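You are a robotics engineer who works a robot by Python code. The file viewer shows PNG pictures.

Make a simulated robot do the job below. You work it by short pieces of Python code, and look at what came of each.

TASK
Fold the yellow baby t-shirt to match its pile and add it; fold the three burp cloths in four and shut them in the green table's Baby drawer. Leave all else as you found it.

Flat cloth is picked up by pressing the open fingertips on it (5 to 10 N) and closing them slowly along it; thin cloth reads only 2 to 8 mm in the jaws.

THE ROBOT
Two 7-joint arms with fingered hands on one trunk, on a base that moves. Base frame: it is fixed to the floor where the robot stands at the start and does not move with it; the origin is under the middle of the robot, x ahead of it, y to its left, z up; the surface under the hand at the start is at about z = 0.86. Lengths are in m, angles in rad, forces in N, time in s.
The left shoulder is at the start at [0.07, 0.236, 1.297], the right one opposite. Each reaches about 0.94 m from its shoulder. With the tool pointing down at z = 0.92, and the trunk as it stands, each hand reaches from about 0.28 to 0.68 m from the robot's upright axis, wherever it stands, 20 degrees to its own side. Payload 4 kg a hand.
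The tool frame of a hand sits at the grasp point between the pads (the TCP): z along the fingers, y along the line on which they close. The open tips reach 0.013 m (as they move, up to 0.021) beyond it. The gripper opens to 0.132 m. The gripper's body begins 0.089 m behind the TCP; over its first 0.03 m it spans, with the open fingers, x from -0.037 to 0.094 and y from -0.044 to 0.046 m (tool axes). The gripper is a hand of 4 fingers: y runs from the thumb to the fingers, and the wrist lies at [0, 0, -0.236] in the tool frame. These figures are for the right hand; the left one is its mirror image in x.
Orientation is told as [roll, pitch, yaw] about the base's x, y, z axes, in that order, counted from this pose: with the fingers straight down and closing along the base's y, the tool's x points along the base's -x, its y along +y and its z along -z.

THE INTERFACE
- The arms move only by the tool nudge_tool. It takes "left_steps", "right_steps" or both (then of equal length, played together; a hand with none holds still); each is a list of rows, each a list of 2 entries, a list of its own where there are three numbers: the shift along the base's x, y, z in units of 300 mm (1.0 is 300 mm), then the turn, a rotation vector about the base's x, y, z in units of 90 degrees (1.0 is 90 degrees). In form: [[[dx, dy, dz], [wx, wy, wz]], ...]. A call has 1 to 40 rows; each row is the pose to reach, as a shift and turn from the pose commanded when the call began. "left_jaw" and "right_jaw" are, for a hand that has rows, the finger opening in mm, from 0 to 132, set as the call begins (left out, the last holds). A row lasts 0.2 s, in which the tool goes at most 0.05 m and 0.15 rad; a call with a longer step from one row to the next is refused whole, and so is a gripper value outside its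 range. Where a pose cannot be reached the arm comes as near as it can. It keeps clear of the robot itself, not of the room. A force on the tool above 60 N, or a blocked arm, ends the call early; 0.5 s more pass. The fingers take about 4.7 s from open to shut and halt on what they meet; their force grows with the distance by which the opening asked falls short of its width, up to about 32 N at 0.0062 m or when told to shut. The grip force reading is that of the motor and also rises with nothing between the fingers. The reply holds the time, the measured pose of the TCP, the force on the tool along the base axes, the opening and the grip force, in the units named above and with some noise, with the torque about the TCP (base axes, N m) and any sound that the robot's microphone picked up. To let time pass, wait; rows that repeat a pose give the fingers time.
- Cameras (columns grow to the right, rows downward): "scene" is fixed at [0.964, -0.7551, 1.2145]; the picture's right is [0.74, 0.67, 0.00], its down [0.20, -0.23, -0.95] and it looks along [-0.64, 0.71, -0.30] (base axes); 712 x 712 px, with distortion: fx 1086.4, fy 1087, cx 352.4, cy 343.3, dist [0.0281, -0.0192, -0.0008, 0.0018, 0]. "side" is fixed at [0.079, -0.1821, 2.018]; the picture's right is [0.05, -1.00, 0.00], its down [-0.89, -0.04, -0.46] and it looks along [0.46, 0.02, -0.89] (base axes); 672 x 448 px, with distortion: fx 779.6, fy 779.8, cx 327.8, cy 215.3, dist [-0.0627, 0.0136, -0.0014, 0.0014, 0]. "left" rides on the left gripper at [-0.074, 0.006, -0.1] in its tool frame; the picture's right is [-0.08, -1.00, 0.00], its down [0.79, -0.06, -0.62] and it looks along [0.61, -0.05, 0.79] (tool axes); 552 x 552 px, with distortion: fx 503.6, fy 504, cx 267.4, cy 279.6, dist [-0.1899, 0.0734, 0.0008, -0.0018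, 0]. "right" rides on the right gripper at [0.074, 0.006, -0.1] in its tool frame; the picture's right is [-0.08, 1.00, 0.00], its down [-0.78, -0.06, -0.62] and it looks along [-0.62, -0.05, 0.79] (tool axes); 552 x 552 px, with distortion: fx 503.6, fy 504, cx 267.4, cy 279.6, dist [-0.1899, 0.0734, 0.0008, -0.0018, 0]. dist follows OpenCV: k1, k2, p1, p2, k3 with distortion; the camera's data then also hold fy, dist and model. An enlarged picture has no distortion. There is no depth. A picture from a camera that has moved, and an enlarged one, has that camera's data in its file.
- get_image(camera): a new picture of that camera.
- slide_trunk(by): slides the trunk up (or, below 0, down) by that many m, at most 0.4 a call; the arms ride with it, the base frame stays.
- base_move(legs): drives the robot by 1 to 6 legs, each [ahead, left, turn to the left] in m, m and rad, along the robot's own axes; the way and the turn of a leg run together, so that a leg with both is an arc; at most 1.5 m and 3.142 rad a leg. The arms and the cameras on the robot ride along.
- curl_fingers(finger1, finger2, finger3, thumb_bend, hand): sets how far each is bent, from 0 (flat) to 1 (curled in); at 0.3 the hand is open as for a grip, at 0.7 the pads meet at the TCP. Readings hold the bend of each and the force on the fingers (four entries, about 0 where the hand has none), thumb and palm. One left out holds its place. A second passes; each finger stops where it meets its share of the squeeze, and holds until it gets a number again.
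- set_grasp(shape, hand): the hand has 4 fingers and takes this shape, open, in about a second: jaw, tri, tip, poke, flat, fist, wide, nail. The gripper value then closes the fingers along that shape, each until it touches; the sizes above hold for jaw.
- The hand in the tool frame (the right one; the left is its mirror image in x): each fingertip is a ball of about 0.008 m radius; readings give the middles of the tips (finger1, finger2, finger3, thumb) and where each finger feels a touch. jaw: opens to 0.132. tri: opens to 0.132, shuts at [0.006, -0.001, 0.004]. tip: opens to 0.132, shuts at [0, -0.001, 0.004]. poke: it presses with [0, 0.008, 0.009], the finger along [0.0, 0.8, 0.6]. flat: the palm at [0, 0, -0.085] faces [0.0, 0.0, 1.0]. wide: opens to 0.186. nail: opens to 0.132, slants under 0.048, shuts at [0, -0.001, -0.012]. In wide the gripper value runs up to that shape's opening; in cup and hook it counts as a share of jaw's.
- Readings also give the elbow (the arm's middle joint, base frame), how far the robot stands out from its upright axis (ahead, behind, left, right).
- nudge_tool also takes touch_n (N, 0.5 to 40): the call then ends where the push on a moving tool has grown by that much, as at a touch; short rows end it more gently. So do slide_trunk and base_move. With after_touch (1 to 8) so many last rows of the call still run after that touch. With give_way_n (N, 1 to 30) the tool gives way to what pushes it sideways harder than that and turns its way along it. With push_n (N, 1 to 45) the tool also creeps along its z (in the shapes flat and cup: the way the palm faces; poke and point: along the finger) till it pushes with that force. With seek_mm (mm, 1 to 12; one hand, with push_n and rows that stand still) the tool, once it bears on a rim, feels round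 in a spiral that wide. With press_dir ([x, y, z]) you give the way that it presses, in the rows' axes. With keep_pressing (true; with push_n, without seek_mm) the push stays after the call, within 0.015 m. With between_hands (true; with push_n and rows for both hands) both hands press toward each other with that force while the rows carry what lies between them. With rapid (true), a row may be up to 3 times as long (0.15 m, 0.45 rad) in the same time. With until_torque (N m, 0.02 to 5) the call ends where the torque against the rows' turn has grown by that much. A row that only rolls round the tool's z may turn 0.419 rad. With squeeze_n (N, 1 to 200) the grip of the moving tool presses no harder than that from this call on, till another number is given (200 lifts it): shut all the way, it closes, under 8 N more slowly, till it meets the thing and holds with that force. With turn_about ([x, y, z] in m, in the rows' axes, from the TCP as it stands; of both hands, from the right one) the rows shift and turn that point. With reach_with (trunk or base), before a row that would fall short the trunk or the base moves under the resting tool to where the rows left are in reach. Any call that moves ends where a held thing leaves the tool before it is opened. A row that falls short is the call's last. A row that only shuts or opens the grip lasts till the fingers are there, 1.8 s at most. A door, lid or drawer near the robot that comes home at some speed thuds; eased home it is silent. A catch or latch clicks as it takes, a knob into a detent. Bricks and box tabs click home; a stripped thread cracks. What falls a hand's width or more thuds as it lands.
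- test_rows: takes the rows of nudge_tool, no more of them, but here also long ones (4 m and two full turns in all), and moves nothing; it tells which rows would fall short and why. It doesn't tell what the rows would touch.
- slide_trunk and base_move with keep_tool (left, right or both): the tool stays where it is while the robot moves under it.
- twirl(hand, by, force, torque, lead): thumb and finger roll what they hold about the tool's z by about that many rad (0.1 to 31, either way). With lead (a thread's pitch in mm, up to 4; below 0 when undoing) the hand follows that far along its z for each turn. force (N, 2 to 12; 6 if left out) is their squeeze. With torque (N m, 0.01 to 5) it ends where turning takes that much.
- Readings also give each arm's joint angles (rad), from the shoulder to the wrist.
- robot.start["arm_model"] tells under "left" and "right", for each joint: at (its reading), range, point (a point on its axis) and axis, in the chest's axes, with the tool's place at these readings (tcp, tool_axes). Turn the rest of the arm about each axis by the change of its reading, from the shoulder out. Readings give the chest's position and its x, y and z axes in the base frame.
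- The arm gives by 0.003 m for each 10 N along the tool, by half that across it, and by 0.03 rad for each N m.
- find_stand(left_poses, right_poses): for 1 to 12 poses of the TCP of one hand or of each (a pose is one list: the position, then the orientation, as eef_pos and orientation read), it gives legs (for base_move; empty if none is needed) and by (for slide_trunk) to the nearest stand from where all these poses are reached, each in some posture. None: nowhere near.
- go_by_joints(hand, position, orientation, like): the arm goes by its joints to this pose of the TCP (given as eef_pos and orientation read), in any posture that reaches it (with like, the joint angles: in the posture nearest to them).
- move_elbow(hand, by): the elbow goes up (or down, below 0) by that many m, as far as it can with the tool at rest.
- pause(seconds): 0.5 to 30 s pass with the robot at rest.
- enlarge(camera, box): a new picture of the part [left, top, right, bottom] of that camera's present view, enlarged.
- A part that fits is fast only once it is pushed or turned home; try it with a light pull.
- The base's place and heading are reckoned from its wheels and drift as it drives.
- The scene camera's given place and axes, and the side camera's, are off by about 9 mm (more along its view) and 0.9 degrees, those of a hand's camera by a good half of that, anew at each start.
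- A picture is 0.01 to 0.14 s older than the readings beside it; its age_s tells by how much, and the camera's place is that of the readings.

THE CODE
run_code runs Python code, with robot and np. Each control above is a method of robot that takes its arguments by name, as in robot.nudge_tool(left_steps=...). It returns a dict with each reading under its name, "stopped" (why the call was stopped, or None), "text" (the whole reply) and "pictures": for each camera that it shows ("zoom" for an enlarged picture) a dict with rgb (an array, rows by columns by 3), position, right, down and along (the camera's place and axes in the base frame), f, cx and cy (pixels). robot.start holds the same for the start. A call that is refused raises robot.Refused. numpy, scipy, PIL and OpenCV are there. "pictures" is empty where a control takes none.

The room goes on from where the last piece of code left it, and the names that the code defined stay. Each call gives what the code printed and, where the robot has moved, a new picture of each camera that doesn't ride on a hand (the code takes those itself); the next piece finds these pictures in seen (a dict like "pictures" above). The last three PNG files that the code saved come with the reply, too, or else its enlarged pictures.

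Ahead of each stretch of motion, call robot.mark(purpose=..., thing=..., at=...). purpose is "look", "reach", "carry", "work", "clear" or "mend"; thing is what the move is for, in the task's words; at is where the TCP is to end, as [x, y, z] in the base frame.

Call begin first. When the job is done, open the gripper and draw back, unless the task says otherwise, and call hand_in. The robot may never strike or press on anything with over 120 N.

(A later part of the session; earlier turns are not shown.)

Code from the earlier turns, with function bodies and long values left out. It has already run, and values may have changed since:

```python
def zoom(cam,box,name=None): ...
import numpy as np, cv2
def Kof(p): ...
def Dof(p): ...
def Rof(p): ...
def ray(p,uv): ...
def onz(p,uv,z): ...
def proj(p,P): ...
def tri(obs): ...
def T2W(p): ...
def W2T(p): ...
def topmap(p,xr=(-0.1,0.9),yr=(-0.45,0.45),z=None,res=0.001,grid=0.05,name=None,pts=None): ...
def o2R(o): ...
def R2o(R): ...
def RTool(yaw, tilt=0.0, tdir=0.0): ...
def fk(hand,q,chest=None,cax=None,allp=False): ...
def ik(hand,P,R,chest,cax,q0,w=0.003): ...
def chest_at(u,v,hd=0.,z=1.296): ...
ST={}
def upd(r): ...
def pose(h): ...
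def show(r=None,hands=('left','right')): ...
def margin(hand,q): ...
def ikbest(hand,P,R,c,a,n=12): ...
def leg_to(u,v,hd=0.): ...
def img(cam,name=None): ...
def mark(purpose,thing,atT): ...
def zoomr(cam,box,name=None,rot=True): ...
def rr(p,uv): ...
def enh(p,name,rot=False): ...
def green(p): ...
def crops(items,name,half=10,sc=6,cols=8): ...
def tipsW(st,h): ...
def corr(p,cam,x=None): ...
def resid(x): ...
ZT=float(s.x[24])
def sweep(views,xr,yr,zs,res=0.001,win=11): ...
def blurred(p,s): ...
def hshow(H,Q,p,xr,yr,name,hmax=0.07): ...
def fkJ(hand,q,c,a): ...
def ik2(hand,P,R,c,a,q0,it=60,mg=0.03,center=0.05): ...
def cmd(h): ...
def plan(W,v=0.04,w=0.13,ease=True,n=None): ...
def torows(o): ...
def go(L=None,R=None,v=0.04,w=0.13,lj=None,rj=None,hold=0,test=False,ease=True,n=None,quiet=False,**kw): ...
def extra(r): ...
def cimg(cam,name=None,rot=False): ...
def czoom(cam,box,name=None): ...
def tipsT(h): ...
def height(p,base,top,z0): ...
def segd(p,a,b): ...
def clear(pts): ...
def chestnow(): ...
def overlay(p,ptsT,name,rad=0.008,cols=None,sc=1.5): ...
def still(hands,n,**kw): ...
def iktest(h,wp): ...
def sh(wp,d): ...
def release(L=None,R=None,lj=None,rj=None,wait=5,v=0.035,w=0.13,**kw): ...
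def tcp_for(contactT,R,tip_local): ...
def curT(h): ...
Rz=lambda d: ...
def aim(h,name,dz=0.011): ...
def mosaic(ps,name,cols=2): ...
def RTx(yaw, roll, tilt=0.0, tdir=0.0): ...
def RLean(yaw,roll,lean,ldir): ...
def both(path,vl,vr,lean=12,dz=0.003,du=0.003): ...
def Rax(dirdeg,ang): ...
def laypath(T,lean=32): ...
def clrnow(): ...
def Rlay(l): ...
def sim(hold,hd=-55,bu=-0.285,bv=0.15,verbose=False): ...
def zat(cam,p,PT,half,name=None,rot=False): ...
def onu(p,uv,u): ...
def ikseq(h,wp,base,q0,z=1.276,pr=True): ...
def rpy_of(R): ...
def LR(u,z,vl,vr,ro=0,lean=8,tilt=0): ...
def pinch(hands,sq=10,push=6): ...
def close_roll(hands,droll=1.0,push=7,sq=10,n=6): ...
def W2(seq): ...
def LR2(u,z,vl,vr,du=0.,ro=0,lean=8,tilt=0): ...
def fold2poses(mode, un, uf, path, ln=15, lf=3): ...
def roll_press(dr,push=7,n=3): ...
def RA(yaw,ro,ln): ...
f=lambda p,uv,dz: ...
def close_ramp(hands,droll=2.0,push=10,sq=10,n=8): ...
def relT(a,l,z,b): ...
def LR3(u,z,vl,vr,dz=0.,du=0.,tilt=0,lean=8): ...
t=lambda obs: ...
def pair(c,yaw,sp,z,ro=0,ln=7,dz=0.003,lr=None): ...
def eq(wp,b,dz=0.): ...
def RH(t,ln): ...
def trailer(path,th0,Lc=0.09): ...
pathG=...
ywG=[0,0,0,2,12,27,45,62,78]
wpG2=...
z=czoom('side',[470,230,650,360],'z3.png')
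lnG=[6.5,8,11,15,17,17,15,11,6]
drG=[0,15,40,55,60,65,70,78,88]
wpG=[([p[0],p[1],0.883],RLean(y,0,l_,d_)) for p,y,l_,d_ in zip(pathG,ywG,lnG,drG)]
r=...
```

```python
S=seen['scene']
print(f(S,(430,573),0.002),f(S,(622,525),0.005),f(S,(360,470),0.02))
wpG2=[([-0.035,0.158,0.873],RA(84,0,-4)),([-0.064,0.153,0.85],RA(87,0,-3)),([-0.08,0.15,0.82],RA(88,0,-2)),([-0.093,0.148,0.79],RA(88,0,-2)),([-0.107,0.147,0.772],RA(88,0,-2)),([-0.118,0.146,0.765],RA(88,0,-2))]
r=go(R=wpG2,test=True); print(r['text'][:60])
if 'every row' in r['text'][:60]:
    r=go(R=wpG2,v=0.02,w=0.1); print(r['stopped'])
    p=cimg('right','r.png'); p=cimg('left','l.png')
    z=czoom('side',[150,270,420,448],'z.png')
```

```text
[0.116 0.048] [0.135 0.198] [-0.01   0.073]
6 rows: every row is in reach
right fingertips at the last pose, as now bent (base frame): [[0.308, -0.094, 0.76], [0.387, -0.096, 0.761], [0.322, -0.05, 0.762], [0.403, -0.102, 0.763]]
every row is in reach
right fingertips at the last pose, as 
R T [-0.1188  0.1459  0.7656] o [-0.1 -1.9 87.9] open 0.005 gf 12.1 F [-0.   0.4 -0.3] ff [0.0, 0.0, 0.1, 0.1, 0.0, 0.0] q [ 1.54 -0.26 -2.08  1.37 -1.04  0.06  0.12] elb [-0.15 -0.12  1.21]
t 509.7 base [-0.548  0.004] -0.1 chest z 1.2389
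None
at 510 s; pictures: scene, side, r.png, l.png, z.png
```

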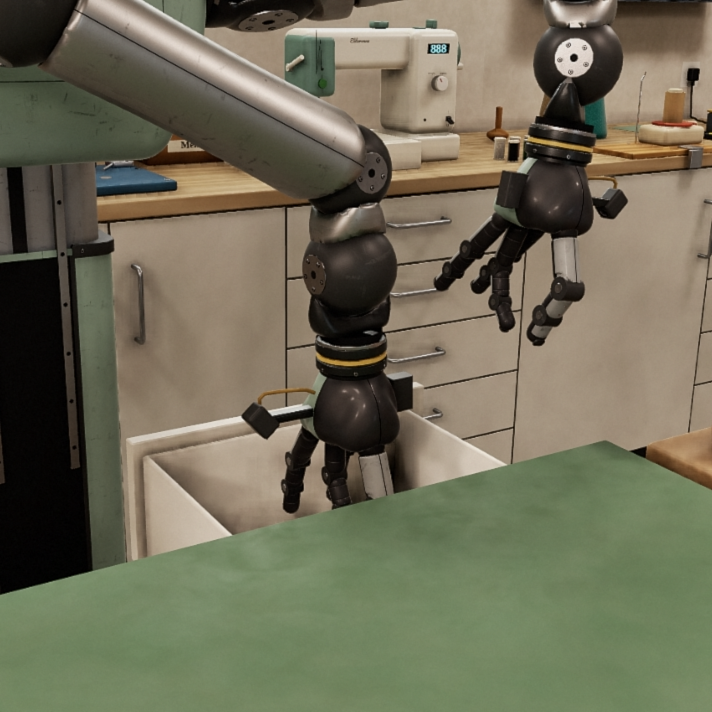

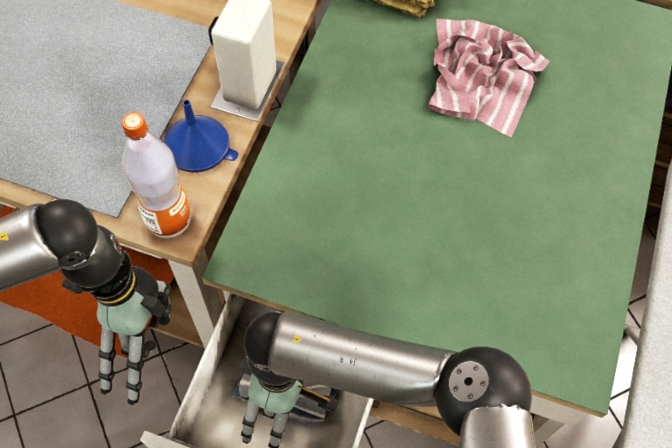

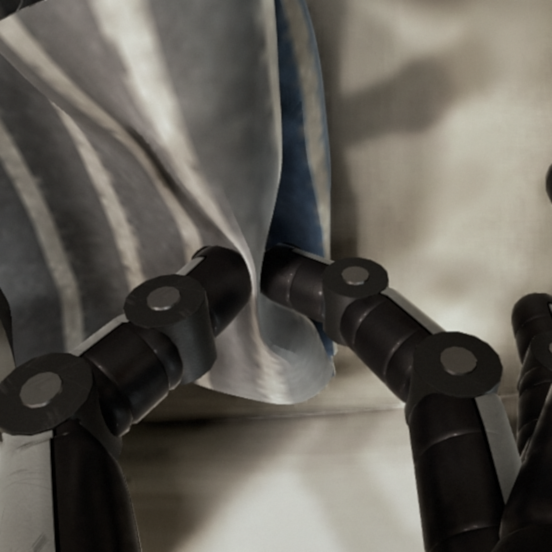

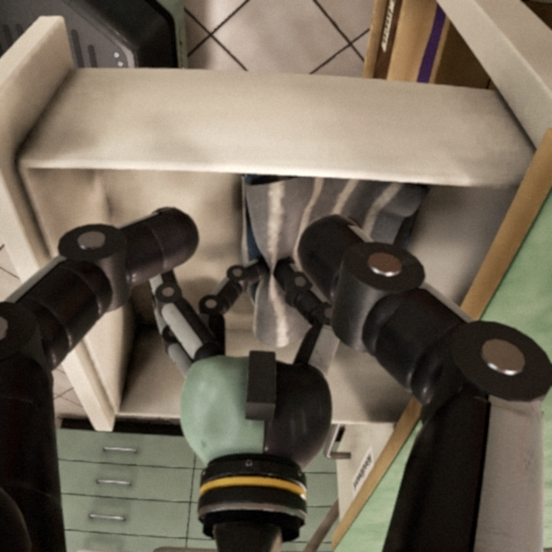

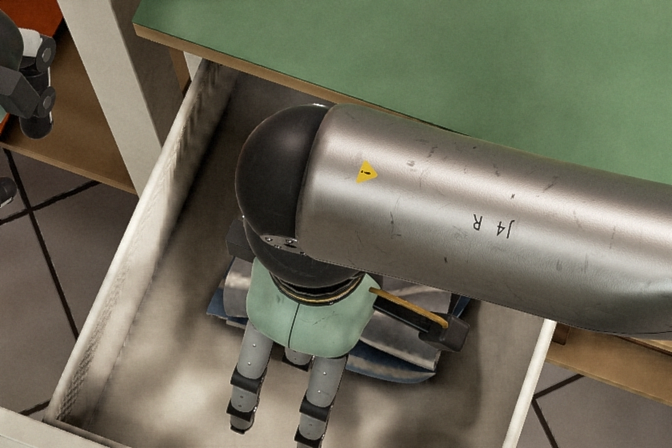

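```python
zp=czoom('side',[395,5,595,145],'zp.png')
tm=topmap(zp,xr=(0.38,0.72),yr=(-0.17,0.17),z=ZT+0.008,res=0.0005,name='tm.png')
Lw=[([-0.2,0.36,0.89],RH(15,25)),([-0.30,0.35,0.82],RH(35,38)),([-0.305,0.25,0.785],RH(50,40))]
Rw=[([-0.118,0.146,0.83],RA(88,0,-2)),([-0.11,0.07,0.92],RA(88,0,-4)),([-0.05,-0.17,1.0],RA(90,0,-6))]
r=go(L=Lw,R=Rw,test=True); print(r['text'][:400])
iktest('left',Lw+[([-0.15,0.25,0.785],RH(55,25)),([-0.005,0.25,0.785],RH(60,10))])
```

```text
15 rows: every row is in reach
left fingertips at the last pose, as now bent (base frame): [[0.188, 0.098, 0.703], [0.229, 0.056, 0.767], [0.156, 0.071, 0.722], [0.256, 0.048, 0.801]]
right fingertips at the last pose, as now bent (base frame): [[0.283, -0.419, 0.993], [0.363, -0.418, 0.995], [0.295, -0.375, 0.998], [0.379, -0.423, 0.997]]
every row is in reach
left fingertips at the last pose, as now bent (base frame): [[0.188, 0.098, 0.703], [0.229, 0.056, 0.767], [0.156, 0.071, 0.722], [0.256, 0.048, 0.801]]
right fingertips at the last pose, as now bent (base frame): [[0.283, -0.419, 0.993], [0.363, -0.418, 0.995], [0.295, -0.375, 0.998], [0.379, -0.423, 0.997]]
l [-0.2   0.36  0.89] err 0.0 0.0 [ 1.89  1.86 -2.08  2.29 -1.07  0.09 -1.2 ] mg 0.22 elb [-0.54  0.58  1.2 ] clr 0.258
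l [-0.3   0.35  0.82] err 0.0 0.0 [ 1.65  2.24 -2.39  2.2  -0.58  0.33 -1.98] mg 0.18 elb [-0.67  0.53  1.2 ] clr 0.408
l [-0.305  0.25   0.785] err 0.0496 0.084 [ 1.92  2.54 -2.54  2.27 -0.8   0.26 -2.31] mg 0.03 elb [-0.73  0.46  1.12] clr 0.427
l [-0.15   0.25   0.785] err 0.0965 0.129 [ 2.29  2.54 -2.54  2.31 -0.88 -0.08 -2.1 ] mg 0.03 elb [-0.67  0.46  1.04] clr 0.33
l [-0.005  0.25   0.785] err 0.1733 0.229 [ 2.67  2.54 -2.54  2.23 -1.09 -0.32 -1.98] mg 0.03 elb [-0.58  0.46  0.98] clr 0.253
at 510 s; pictures: scene, side, zp.png, tm.png
```

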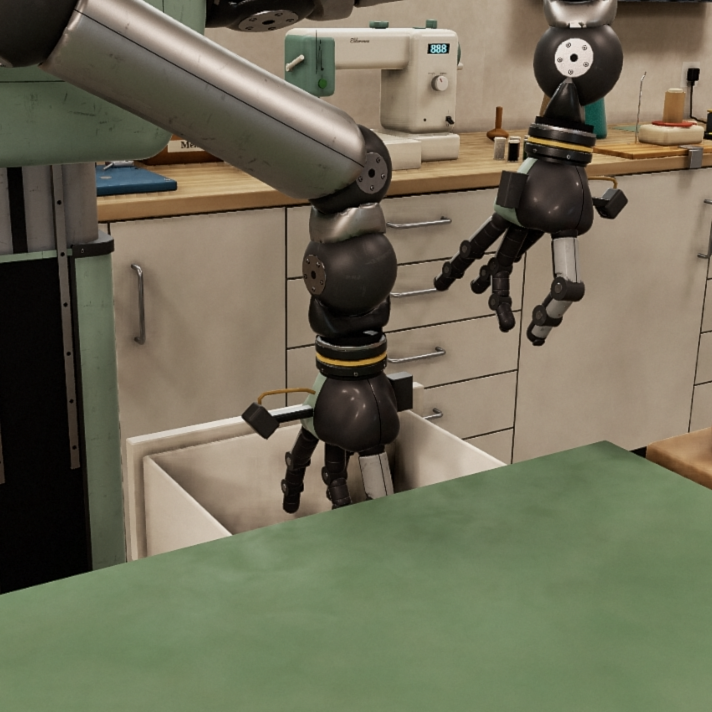

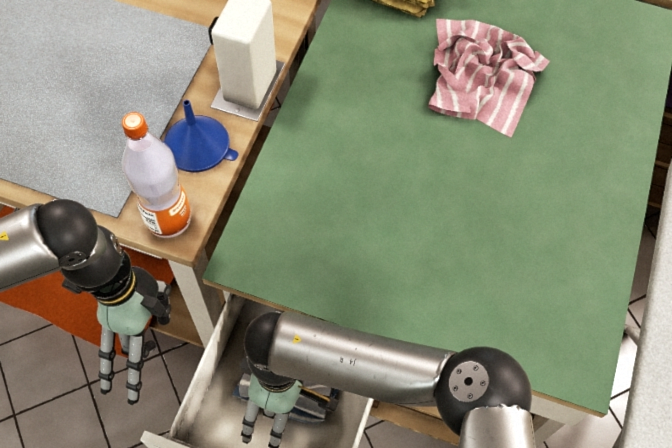

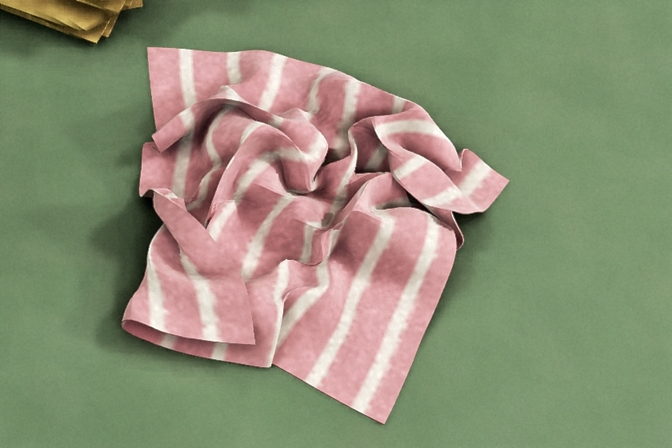

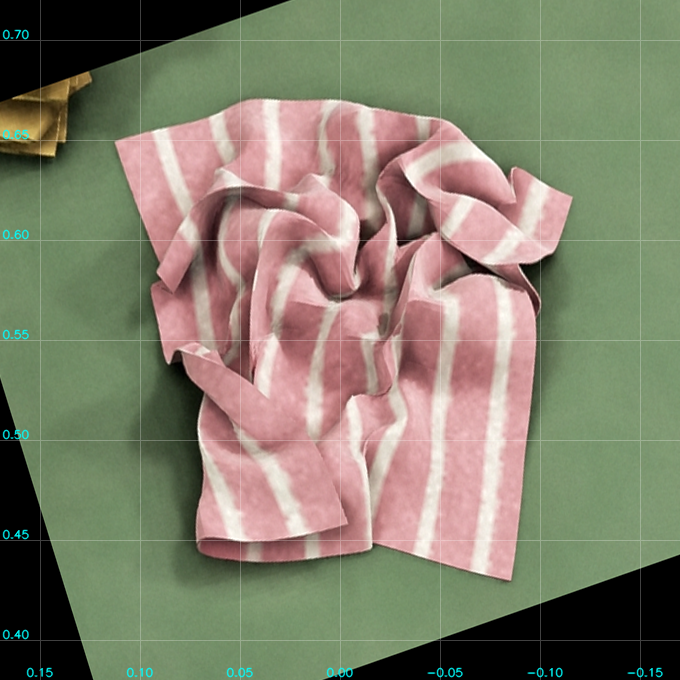

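```python
Lp=Lw+[([-0.15,0.25,0.785],RH(55,25)),([-0.005,0.25,0.785],RH(60,10)),([-0.06,0.25,0.82],RH(50,10)),([-0.06,0.2,0.97],RA(90,0,6))]
r=go(L=Lp,test=True,v=0.05,w=0.15); print(r['text'][:400])
Rp=[([-0.118,0.146,0.83],RA(88,0,-2)),([-0.14,0.11,0.875],RA(88,0,-6)),([-0.26,0.05,0.875],RH(5,-15)),([-0.32,0.04,0.85],RH(12,-22)),([-0.32,0.04,0.785],RH(22,-28)),([-0.15,0.04,0.778],RH(45,-25)),([-0.01,0.04,0.775],RH(60,-15)),([-0.06,0.02,0.82],RH(45,-10)),([-0.05,-0.1,0.97],RA(90,0,-6))]
r=go(R=Rp,test=True,v=0.05,w=0.15); print(r['text'][:400])
iktest('right',Rp)
print({k_:v_ for k_,v_ in r.items() if 'stand' in k_ or 'out' in k_}, [ (k_,ST[k_]) for k_ in ST if 'out' in k_ or 'extent' in k_])
```

```text
29 rows: left hand would fall short: row 28, 29 (row 28: the arm would meet the other arm; short by 0.006 m and 0.035 rad; the last pose is in reach with the trunk moved by -0.15 m; with reach_with the robot looks for a place from which the rows are in reach)
left fingertips at the last pose, as now bent (base frame): [[0.368, -0.01, 0.98], [0.44, -0.057, 0.965], [0.355, -0.054, 0.985], [0.482, -0.069, 0.966]]
left hand would fall short: row 28, 29 (row 28: the arm would meet the other arm; short by 0.006 m and 0.035 rad; the last pose is in reach with the trunk moved by -0.15 m; with reach_with the robot looks for a place from which the rows are in reach)
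left fingertips at the last pose, as now bent (base frame): [[0.368, -0.01, 0.98], [0.44, -0.057, 0.965], [0.355, -0.054, 0.985], [0.482, -0.069, 0.9
30 rows: right hand would fall short: row 10, 11, 12, 13, 15, 16, 17, 18, 25, 27, 28, 29, 30 (row 10: the arm would meet the robot's body; short by 0.016 m and 0.052 rad; another posture of the arm reaches the last pose; with reach_with the robot looks for a place from which the rows are in reach)
right fingertips at the last pose, as now bent (base frame): [[0.303, -0.352, 0.963], [0.383, -0.351, 0.965], [0.315, -0.307, 0.968], [0.399, -0.356, 0.967]]
right hand would fall short: row 10, 11, 12, 13, 15, 16, 17, 18, 25, 27, 28, 29, 30 (row 10: the arm would meet the robot's body; short by 0.016 m and 0.052 rad; another posture of the arm reaches the last pose; with reach_with the robot looks for a place from which the rows are in reach)
right fingertips at the last pose, as now bent (base frame): [[0.303, -0.352, 0.963], [0.383, -0.351, 0.965], 
r [-0.118  0.146  0.83 ] err 0.0 0.0 [ 1.61 -0.2  -1.94  1.45 -1.17  0.08  0.12] mg 0.2 elb [-0.14 -0.13  1.24] clr 0.261
r [-0.14   0.11   0.875] err 0.0 0.0 [ 1.7  -0.02 -1.88  1.76 -1.14  0.05  0.23] mg 0.33 elb [-0.13 -0.19  1.28] clr 0.322
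r [-0.26   0.05   0.875] err 0.0 0.0 [ 1.64  0.16 -1.87  2.35 -1.13 -0.37  0.53] mg 0.16 elb [-0.13 -0.25  1.25] clr 0.481
r [-0.32  0.04  0.85] err 0.0073 0.008 [ 1.3   0.11 -1.87  2.48 -1.44 -0.83  0.71] mg 0.03 elb [-0.14 -0.24  1.14] clr 0.525
r [-0.32   0.04   0.785] err 0.0002 0.001 [ 1.49 -0.05 -2.54  2.4  -0.25 -1.25  0.02] mg 0.03 elb [-0.13 -0.19  1.19] clr 0.552
r [-0.15   0.04   0.778] err 0.0087 0.051 [ 1.59 -0.16 -2.54  2.14 -0.61 -1.3   0.29] mg 0.03 elb [-0.14 -0.15  1.22] clr 0.487
r [-0.01   0.04   0.775] err 0.0 0.0 [ 1.31  0.18 -2.47  1.78  0.59 -1.24 -1.27] mg 0.09 elb [-0.15 -0.27  1.13] clr 0.443
r [-0.06  0.02  0.82] err 0.0 0.0 [ 0.83  0.53 -1.59  2.07 -0.13 -1.36 -1.42] mg 0.44 elb [-0.25 -0.38  1.03] clr 0.451
r [-0.05 -0.1   0.97] err 0.0755 0.311 [ 0.15 -0.37  0.02  2.09 -0.41 -1.98 -2.8 ] mg 0.03 elb [-0.4  -0.1   0.92] clr 0.502
{} [('stands out', [0.49, 0.29, 0.64, 0.3]), ("left joints allow a turn about the tool's z of", [2.269, -3.665]), ("right joints allow a turn about the tool's z of", [3.142, -3.316]), ('right hand out of reach, approached as far as the arm can', "row 14 (row 14: the arm would meet the robot's body; short by 0.005 m and 0.017 rad)"), ('left hand out of reach, approached as far as the arm can', 'row 4 (row 4: joint 3 at its end (1 is at the shoulder); short by 0.0 m and 0.0 rad)')]
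at 510 s; pictures: scene, side
```

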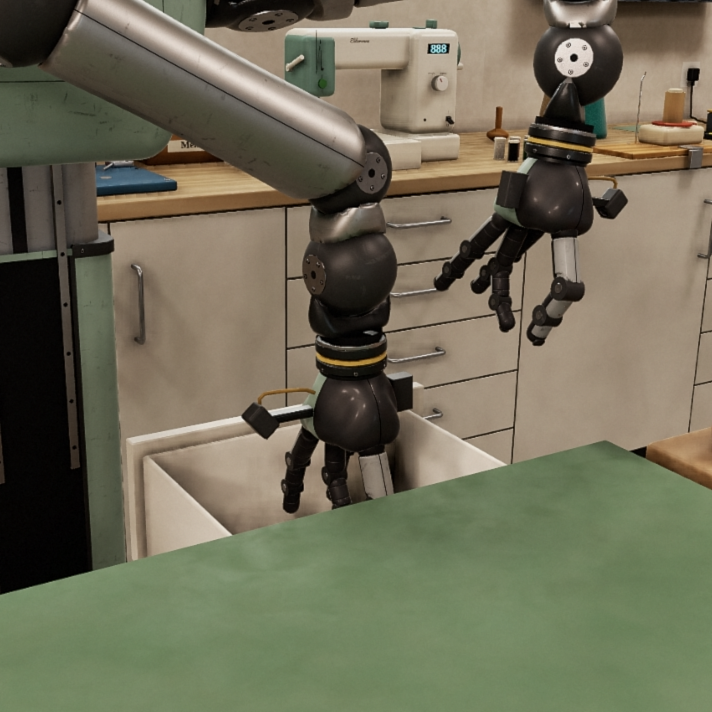

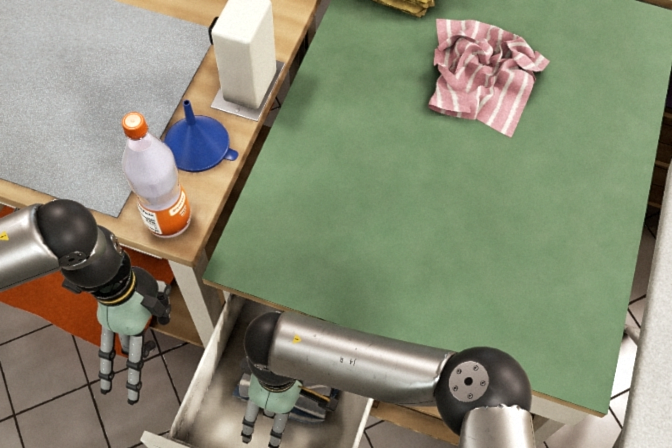

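```python
mark('clear','grey burp cloth',[-0.05,-0.17,1.0])
Lw=[([-0.2,0.365,0.895],RH(15,25)),([-0.305,0.355,0.825],RH(35,38)),([-0.308,0.25,0.785],RH(50,40))]
r=go(L=Lw,R=Rw,test=True); print(r['text'][:60])
if 'every row' in r['text'][:60]:
    r=release(L=Lw,R=Rw,rj=28,wait=4); print(r['stopped'])
    p=cimg('left','l.png')
    z=czoom('side',[150,270,420,448],'z.png')
```

```text
15 rows: every row is in reach
left fingertips at the last pose, as now bent (base frame): [[0.185, 0.099, 0.703], [0.226, 0.057, 0.767], [0.153, 0.072, 0.722], [0.253, 0.049, 0.801]]
right fingertips at the last pose, as now bent (base frame): [[0.283, -0.419, 0.993], [0.363, -0.418, 0.995], [0.295, -0.375, 0.998], [0.379, -0.423, 0.997]]
every row is in reach
left fingertips at the last pose, as n
L T [-0.3073  0.2497  0.7856] o [-57.2  24.3  57.3] open 0.0264 gf 0.0 F [ 0.3  0.3 -0.1] ff [0.0, 0.1, 0.0, 0.1, 0.1, 0.0] q [ 0.89  1.49 -2.58  2.19  0.78  0.22 -2.09] elb [-0.46  0.59  1.19]
R T [-0.0493 -0.1704  0.9996] o [ 0.4 -6.  90. ] open 0.0277 gf 0.1 F [-0.   0.7 -0.2] ff [0.0, 0.0, 0.0, 0.0, 0.0, 0.0] q [ 2.08  0.69 -2.03  1.95 -1.22  0.36 -0.33] elb [-0.22 -0.43  1.37]
t 515.9 base [-0.548  0.004] -0.1 chest z 1.2391
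left joints allow a turn about the tool's z of: [0.873, -5.061]
right joints allow a turn about the tool's z of: [3.316, -2.793]
None
at 516 s; pictures: scene, side, l.png, z.png
```

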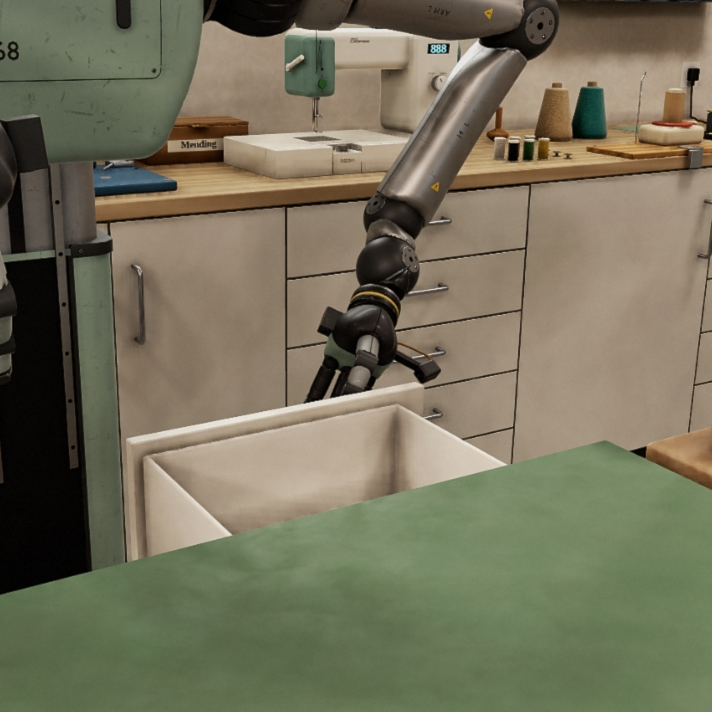

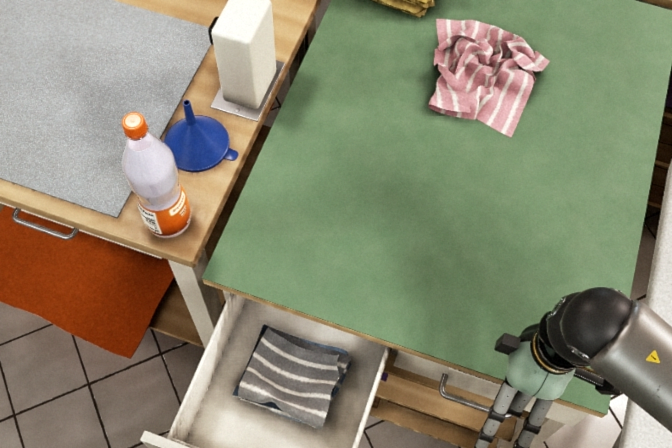

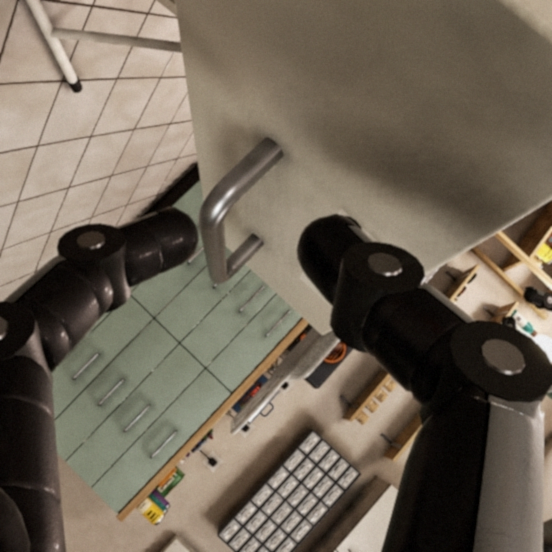

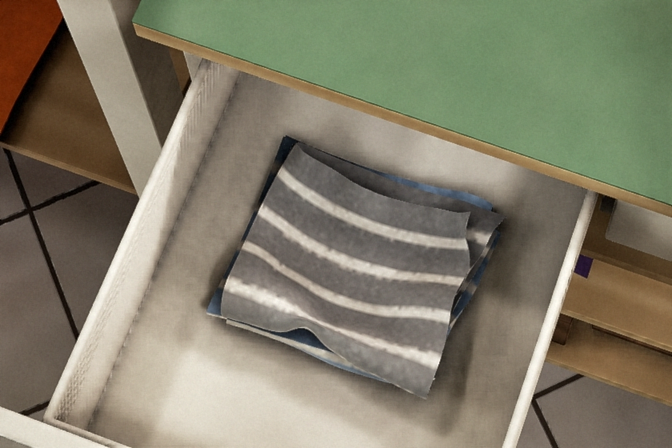

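```python
mark('work','Baby drawer',[-0.012,0.25,0.776])
Lp=[([-0.27,0.25,0.782],RH(51,36)),([-0.15,0.25,0.778],RH(55,24)),([-0.038,0.25,0.776],RH(60,12))]
r=go(L=Lp,test=True); print(r['text'][:60])
if 'every row' in r['text'][:60]:
    r=go(L=Lp,v=0.022); print(r['stopped'])
    if r['stopped'] is None:
        r=go(L=[([0.0,0.25,0.776],RH(60,12))],v=0.004,touch_n=5,ease=False); print(r['stopped'])
    p=cimg('left','l.png')
    z=czoom('side',[150,270,420,448],'z.png')
```

```text
9 rows: every row is in reach
left fingertips at the last pose, as now bent (base frame): [[0.447, 0.02, 0.69], [0.489, -0.02, 0.755], [0.426, -0.021, 0.695], [0.509, -0.025, 0.794]]
every row is in reach
left fingertips at the last pose, as n
L T [-0.0378  0.2492  0.7762] o [-60.4   6.   79.8] open 0.0281 gf 0.0 F [-0.2  0.1  0. ] ff [0.0, 0.0, 0.0, 0.1, 0.0, 0.1] q [ 0.75  1.12 -1.91  2.01  0.75 -0.57 -2.  ] elb [-0.36  0.54  1.1 ]
t 519.8 base [-0.548  0.004] -0.1 chest z 1.2393
None
STOPPED: stopped in row 10 (left hand): the force on the tool changed by as much as was asked; the commanded pose now lies on the row's line, as far along as the tool got
L T [-0.01    0.2494  0.7754] o [-60.4   6.   79.8] open 0.0267 gf 0.0 F [-2.6 -0.1 -0.5] ff [0.0, 0.0, 0.0, 0.1, 3.0, 0.1] q [ 0.78  1.1  -1.87  1.96  0.66 -0.57 -1.93] elb [-0.35  0.54  1.1 ]
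t 522.3 base [-0.548  0.004] -0.1 chest z 1.2392
  !! left off by 0.010
stopped in row 10 (left hand): the force on the tool changed by as much as was asked; the commanded pose now lies on the row's line, as far along as the tool got
at 522 s; pictures: scene, side, l.png, z.png
```

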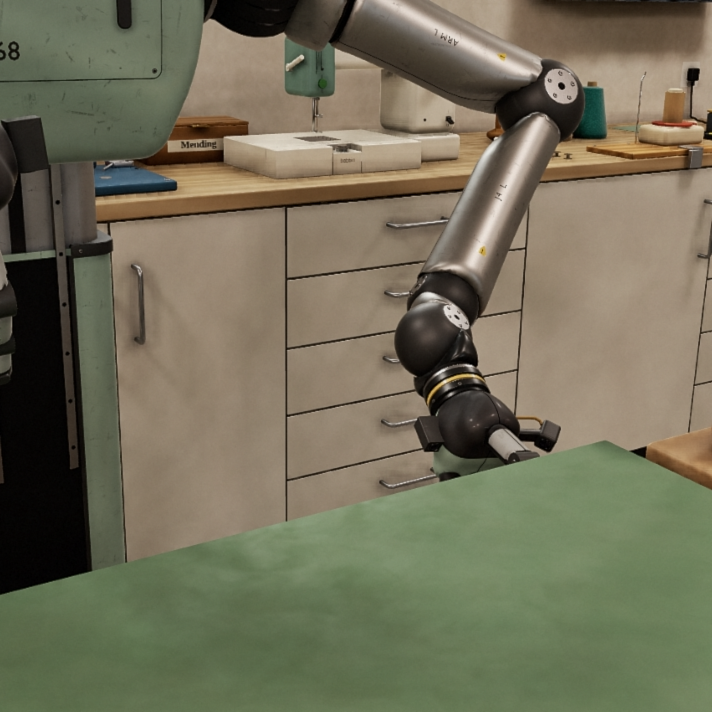

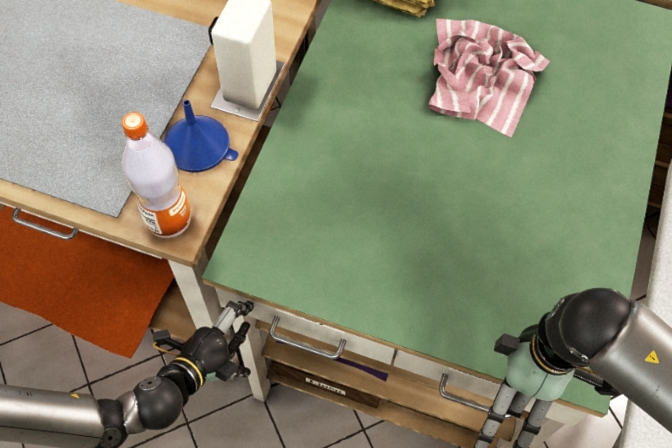

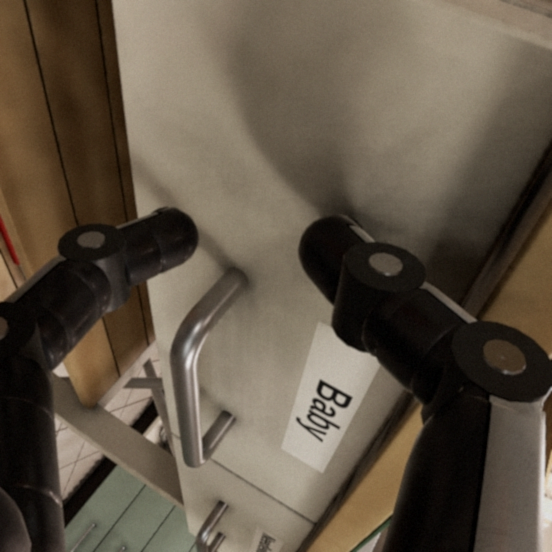

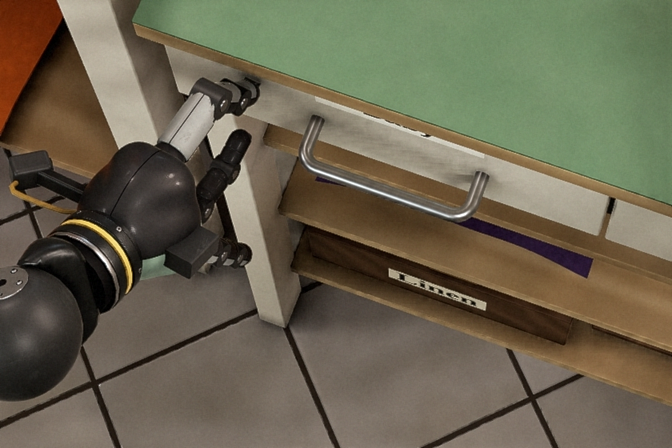

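```python
print([ (j['range']) for j in robot.start['arm_model']['right']['joints']] if isinstance(robot.start['arm_model']['right'],dict) and 'joints' in robot.start['arm_model']['right'] else robot.start['arm_model']['right'].keys())
for nm,uv in [('NR',(385,424)),('NR edge',(450,255)),('flapcorner',(254,344)),('flapfold',(122,323)),('pleat',(272,367))]:
    print(nm,f(zp,uv,0.001),f(zp,uv,0.015))
for zc in (1.10,1.15,1.2):
  for b in [(-0.30,0.02,0.),(-0.30,0.1,0.)]:
    print(zc,b)
    ikseq('right',[([0.445,-0.057,0.872],RA(0,0,-7))],b,[1.74,0.1,-2.07,0.7,-1.19,0.32,0.76],z=zc)
    ikseq('right',[([0.462,-0.07,0.872],RA(90,0,-6))],b,[1.74,0.1,-2.07,0.7,-1.19,0.32,-0.8],z=zc)
```

```text
dict_keys(['at', 'range', 'point', 'axis', 'slides', 'tcp', 'tool_axes'])
NR [ 0.435 -0.086] [ 0.425 -0.086]
NR edge [ 0.562 -0.095] [ 0.551 -0.095]
flapcorner [ 0.463 -0.003] [ 0.453 -0.004]
flapfold [0.452 0.072] [0.442 0.071]
pleat [ 0.451 -0.017] [ 0.441 -0.017]
1.1 (-0.3, 0.02, 0.0)
r [ 0.445 -0.057  0.872] err 0.0057 0.012 [ 1.79 -0.23 -2.54  0.38 -1.17  0.95  0.77] mg 0.03 elb [ 0.1  -0.12  1.15] clr 0.333
r [ 0.462 -0.07   0.872] err 0.0354 0.089 [ 1.78 -0.16 -2.54  0.38 -1.08  1.13 -0.77] mg 0.03 elb [ 0.1  -0.14  1.15] clr 0.372
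1.1 (-0.3, 0.1, 0.0)
r [ 0.445 -0.057  0.872] err 0.0001 0.0 [ 1.83 -0.05 -2.43  0.5  -1.21  0.82  0.65] mg 0.14 elb [ 0.11 -0.1   1.17] clr 0.335
r [ 0.462 -0.07   0.872] err 0.0308 0.078 [ 1.78 -0.05 -2.54  0.39 -1.14  1.11 -0.93] mg 0.03 elb [ 0.11 -0.1   1.15] clr 0.361
1.15 (-0.3, 0.02, 0.0)
r [ 0.445 -0.057  0.872] err 0.0016 0.006 [ 1.73 -0.21 -2.54  0.43 -1.06  0.88  0.86] mg 0.03 elb [ 0.1  -0.12  1.18] clr 0.34
r [ 0.462 -0.07   0.872] err 0.032 0.081 [ 1.7  -0.16 -2.54  0.36 -1.01  1.08 -0.72] mg 0.03 elb [ 0.11 -0.14  1.17] clr 0.378
1.15 (-0.3, 0.1, 0.0)
r [ 0.445 -0.057  0.872] err 0.0 0.0 [ 1.74 -0.03 -2.34  0.48 -1.2   0.69  0.63] mg 0.23 elb [ 0.11 -0.1   1.19] clr 0.342
r [ 0.462 -0.07   0.872] err 0.0264 0.068 [ 1.7  -0.05 -2.54  0.37 -1.06  1.07 -0.88] mg 0.03 elb [ 0.11 -0.1   1.17] clr 0.367
1.2 (-0.3, 0.02, 0.0)
r [ 0.445 -0.057  0.872] err 0.0018 0.006 [ 1.64 -0.21 -2.54  0.39 -1.01  0.82  0.89] mg 0.03 elb [ 0.1  -0.12  1.2 ] clr 0.344
r [ 0.462 -0.07   0.872] err 0.031 0.079 [ 1.62 -0.16 -2.54  0.34 -0.93  1.03 -0.68] mg 0.03 elb [ 0.11 -0.14  1.19] clr 0.384
1.2 (-0.3, 0.1, 0.0)
r [ 0.445 -0.057  0.872] err 0.0 0.0 [ 1.63 -0.05 -2.3   0.41 -1.17  0.63  0.61] mg 0.26 elb [ 0.11 -0.09  1.2 ] clr 0.345
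r [ 0.462 -0.07   0.872] err 0.0248 0.065 [ 1.62 -0.05 -2.54  0.34 -0.97  1.03 -0.83] mg 0.03 elb [ 0.11 -0.1   1.19] clr 0.372
at 522 s; pictures: none, as the robot has not moved
```

```python
mark('reach','pink burp cloth',[0.43,-0.06,0.93])
Lw=[([-0.06,0.25,0.81],RH(52,11)),([-0.085,0.22,0.93],RH(25,8)),([-0.04,0.15,1.04],RA(90,0,6))]
Rw=[([0.0,-0.16,1.0],RA(65,0,-6)),([0.09,-0.14,0.995],RA(30,0,-7)),([0.175,-0.125,0.99],RA(0,0,-8))]
r=go(L=Lw,R=Rw,test=True); print(r['text'][:60])
if 'every row' in r['text'][:60]:
    r=go(L=Lw,R=Rw); print(r['stopped'])
    lg=leg_to(-0.303,0.07,0.); print(lg)
```

```text
14 rows: every row is in reach
left fingertips at the last pose, as now bent (base frame): [[0.374, -0.062, 1.049], [0.445, -0.109, 1.035], [0.361, -0.105, 1.054], [0.487, -0.122, 1.036]]
right fingertips at the last pose, as now bent (base frame): [[0.598, -0.334, 0.998], [0.599, -0.419, 0.985], [0.641, -0.348, 1.005], [0.585, -0.463, 0.986]]
every row is in reach
left fingertips at the last pose, as n
L T [-0.0398  0.1504  1.0402] o [-0.3  6.4 89.6] open 0.0271 gf 0.0 F [ 0.1  0.4 -0.2] ff [0.1, 0.0, 0.0, 0.0, 0.0, 0.1] q [ 2.13  0.62 -1.97  1.91 -1.25  0.43 -0.29] elb [-0.22  0.42  1.39]
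R T [ 0.1755 -0.1248  0.9902] o [-0.1 -7.7  0.3] open 0.0277 gf 0.1 F [0.  0.5 0. ] ff [0.1, 0.1, 0.0, 0.0, 0.0, 0.0] q [ 1.85  0.1  -2.09  0.83 -1.28  0.44  0.75] elb [-0.14 -0.24  1.32]
t 525.6 base [-0.548  0.004] -0.1 chest z 1.2395
None
[0.24474031530160154, 0.06571185244089374, 0.0015300149169469868]
at 526 s; pictures: scene, side
```

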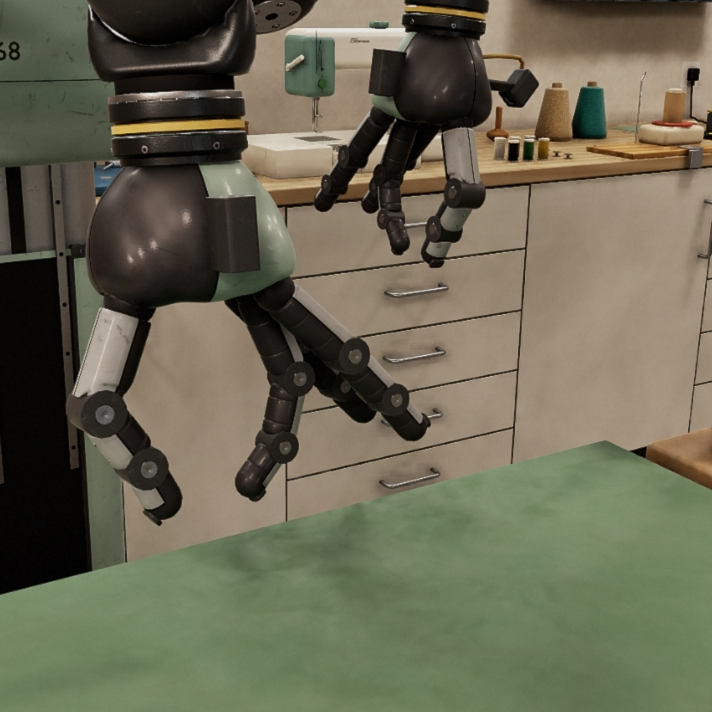

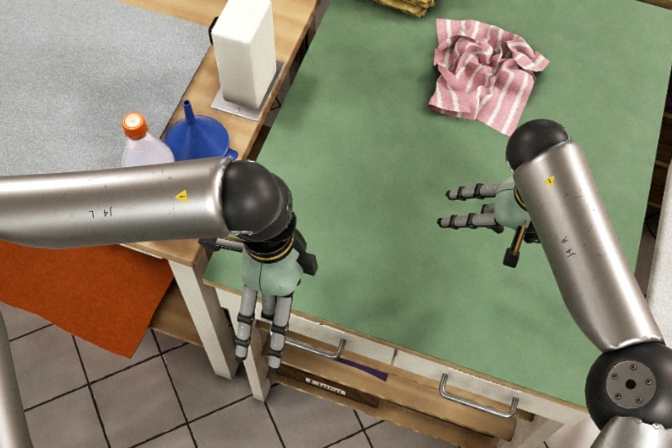

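```python
r=upd(robot.base_move(legs=[[float(x) for x in lg]])); show(r); print(r['stopped'])
if r['stopped'] is None:
    r=upd(robot.slide_trunk(by=-0.06)); show(r)
    aim('right','r.png',dz=0.008)
```

```text
L T [0.2074 0.2177 1.0403] o [-0.3  6.4 89.9] open 0.0271 gf 0.1 F [0.1 0.1 0.1] ff [0.0, 0.1, 0.0, 0.0, 0.1, 0.0] q [ 2.13  0.62 -1.97  1.91 -1.25  0.43 -0.29] elb [0.03 0.48 1.39]
R T [ 0.4235 -0.0559  0.99  ] o [-0.1 -7.9  0.1] open 0.0277 gf 0.0 F [0.  0.6 0. ] ff [0.0, 0.1, 0.0, 0.0, 0.0, 0.0] q [ 1.85  0.11 -2.09  0.84 -1.28  0.43  0.77] elb [ 0.11 -0.17  1.32]
t 528.4 base [-0.298  0.072] 0.1 chest z 1.2395
None
L T [0.207  0.218  0.9812] o [-0.4  6.4 89.9] open 0.0271 gf 0.2 F [ 0.5 -0.  -0.3] ff [0.1, 0.0, 0.0, 0.0, 0.0, 0.1] q [ 2.13  0.62 -1.97  1.91 -1.25  0.43 -0.29] elb [0.03 0.48 1.33]
R T [ 0.4228 -0.056   0.9316] o [-0.1 -7.9  0.1] open 0.0277 gf 0.1 F [0.2 0.8 0.1] ff [0.0, 0.1, 0.0, 0.1, 0.1, 0.0] q [ 1.86  0.1  -2.09  0.84 -1.28  0.44  0.77] elb [ 0.11 -0.17  1.26]
t 529.7 base [-0.298  0.072] 0.1 chest z 1.1789
at 530 s; pictures: scene, side, r.png
```

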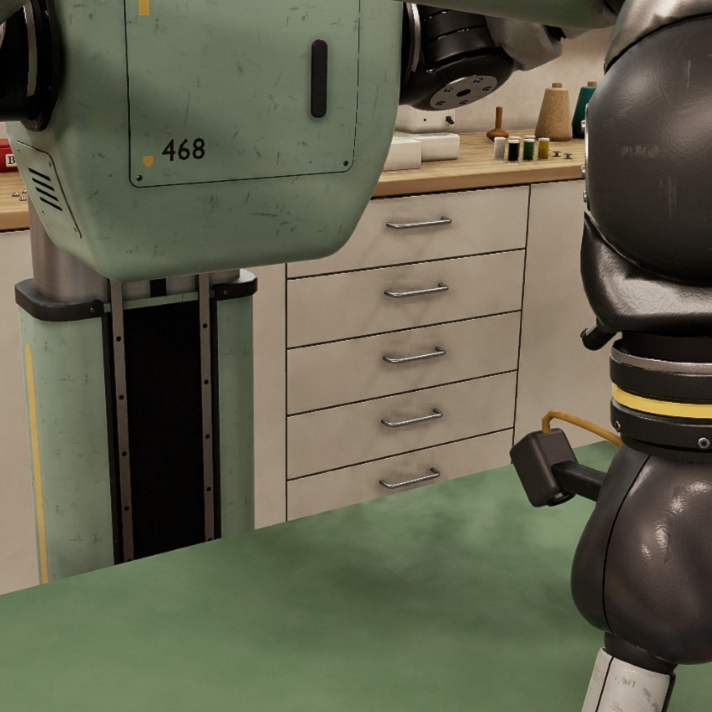

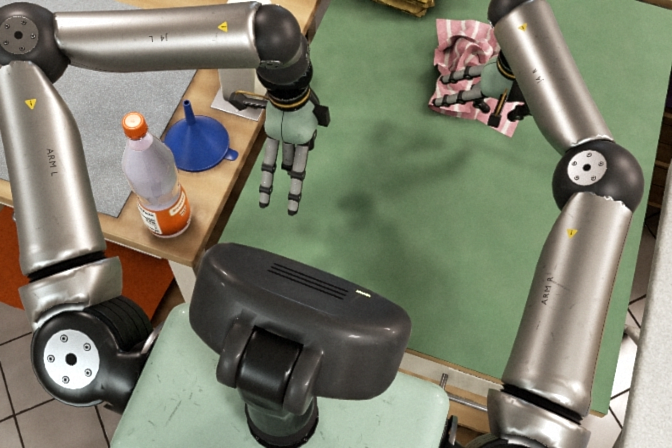

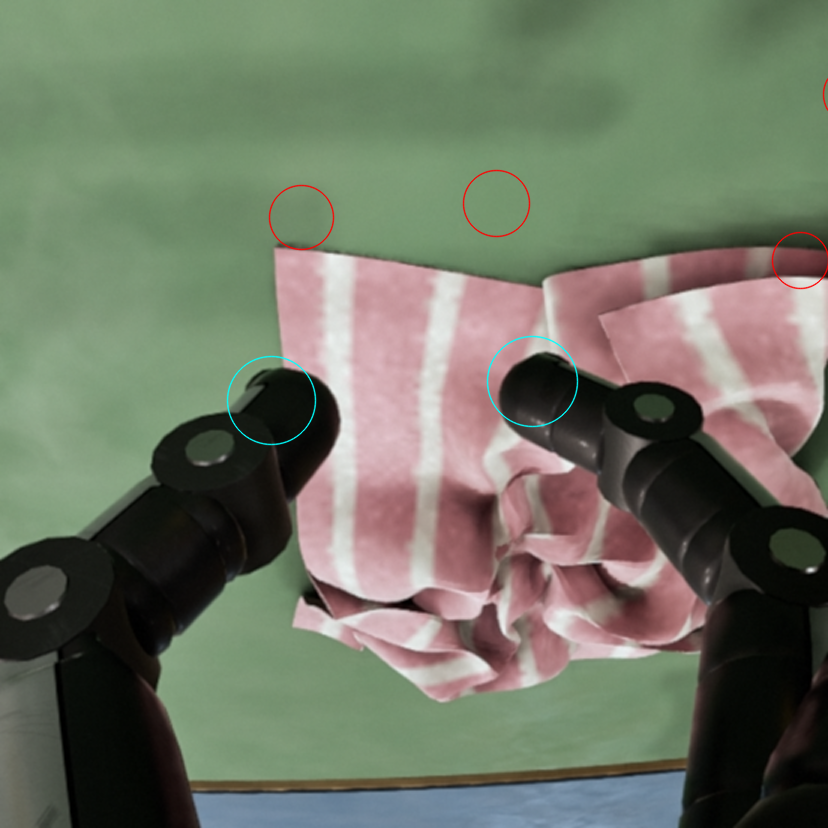

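```python
BNOW=(-0.298,0.072,0.1)
P=cimg('right')
for nm,uv in [('NR',(276,248)),('pleat',(543,287)),('flapc',(600,316))]: print(nm,f(P,(uv[0]/1.5,uv[1]/1.5),0.001))
for ln in (-7,-8,-9):
    wp=[([0.447,-0.057,0.90],RA(-8,0,ln)),([0.447,-0.057,0.870],RA(-8,0,ln))]
    r=go(R=wp,test=True,v=0.015); print(ln,r['text'][:200].split('\n')[0])
iktest('right',[([0.447,-0.057,0.870],RA(-8,0,-7)),([0.22,-0.14,0.870],RA(-8,0,-7))])
```

```text
NR [ 0.436 -0.089]
pleat [ 0.454 -0.021]
flapc [ 0.465 -0.004]
7 rows: every row is in reach
right fingertips at the last pose, as now bent (base frame): [[0.893, -0.349, 0.878], [0.881, -0.433, 0.863], [0.934, -0.369, 0.883], [0.862, -0.475, 0.864]]
-7 every row is in reach
7 rows: every row is in reach
right fingertips at the last pose, as now bent (base frame): [[0.892, -0.349, 0.877], [0.881, -0.433, 0.863], [0.933, -0.369, 0.884], [0.862, -0.475, 0.864]]
-8 every row is in reach
7 rows: every row is in reach
right fingertips at the last pose, as now bent (base frame): [[0.892, -0.349, 0.877], [0.882, -0.433, 0.863], [0.933, -0.369, 0.884], [0.862, -0.475, 0.864]]
-9 every row is in reach
r [ 0.447 -0.057  0.87 ] err 0.0001 0.0 [ 1.68 -0.1  -2.36  0.43 -1.18  0.68  0.82] mg 0.21 elb [ 0.12 -0.1   1.2 ] clr 0.339
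r [ 0.22 -0.14  0.87] err 0.0 0.0 [ 1.99  0.68 -2.14  1.96 -1.15  0.07  1.37] mg 0.32 elb [ 0.04 -0.36  1.28] clr 0.476
at 530 s; pictures: scene, side
```

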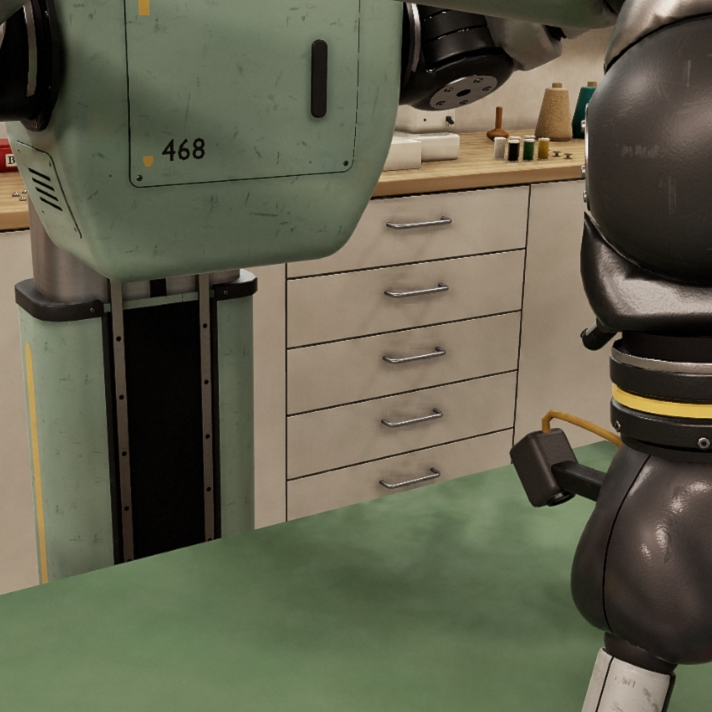

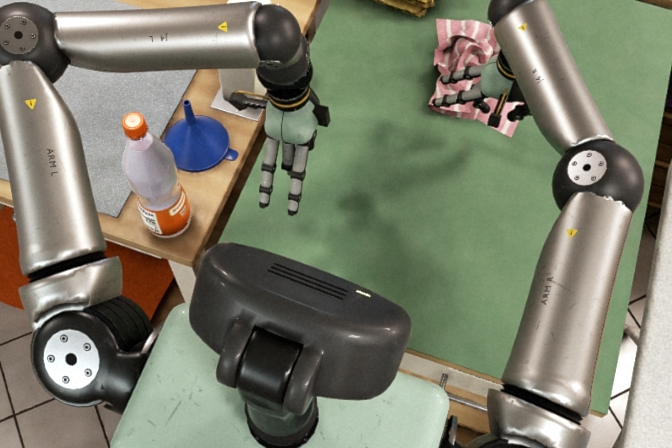

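```python
mark('reach','pink burp cloth',[0.449,-0.058,0.872])
r=go(R=[([0.447,-0.058,0.90],RA(-8,0,-7)),([0.449,-0.058,0.876],RA(-8,0,-7))],v=0.015)
r=still(['right'],3,push_n=7)
p=cimg('right','r.png')
```

```text
R T [ 0.4493 -0.0571  0.8745] o [ 0.1 -6.8 -7.8] open 0.0277 gf 0.1 F [0.3 0.6 0. ] ff [0.0, 0.0, 0.1, 0.0, 0.1, 0.0] q [ 1.68 -0.11 -2.33  0.4  -1.22  0.67  0.78] elb [ 0.11 -0.1   1.2 ]
t 532.0 base [-0.298  0.072] 0.1 chest z 1.1789
R T [ 0.4497 -0.0582  0.8719] o [-0.  -6.9 -7.9] open 0.0287 gf 0.1 F [-0.6  1.   6.8] ff [0.0, 1.8, 0.1, 0.0, 4.3, 0.0] q [ 1.68 -0.11 -2.35  0.4  -1.2   0.68  0.79] elb [ 0.11 -0.1   1.19]
t 532.9 base [-0.299  0.072] 0.1 chest z 1.1788
right joints allow a turn about the tool's z of: [2.269, -4.014]
at 533 s; pictures: scene, side, r.png
```

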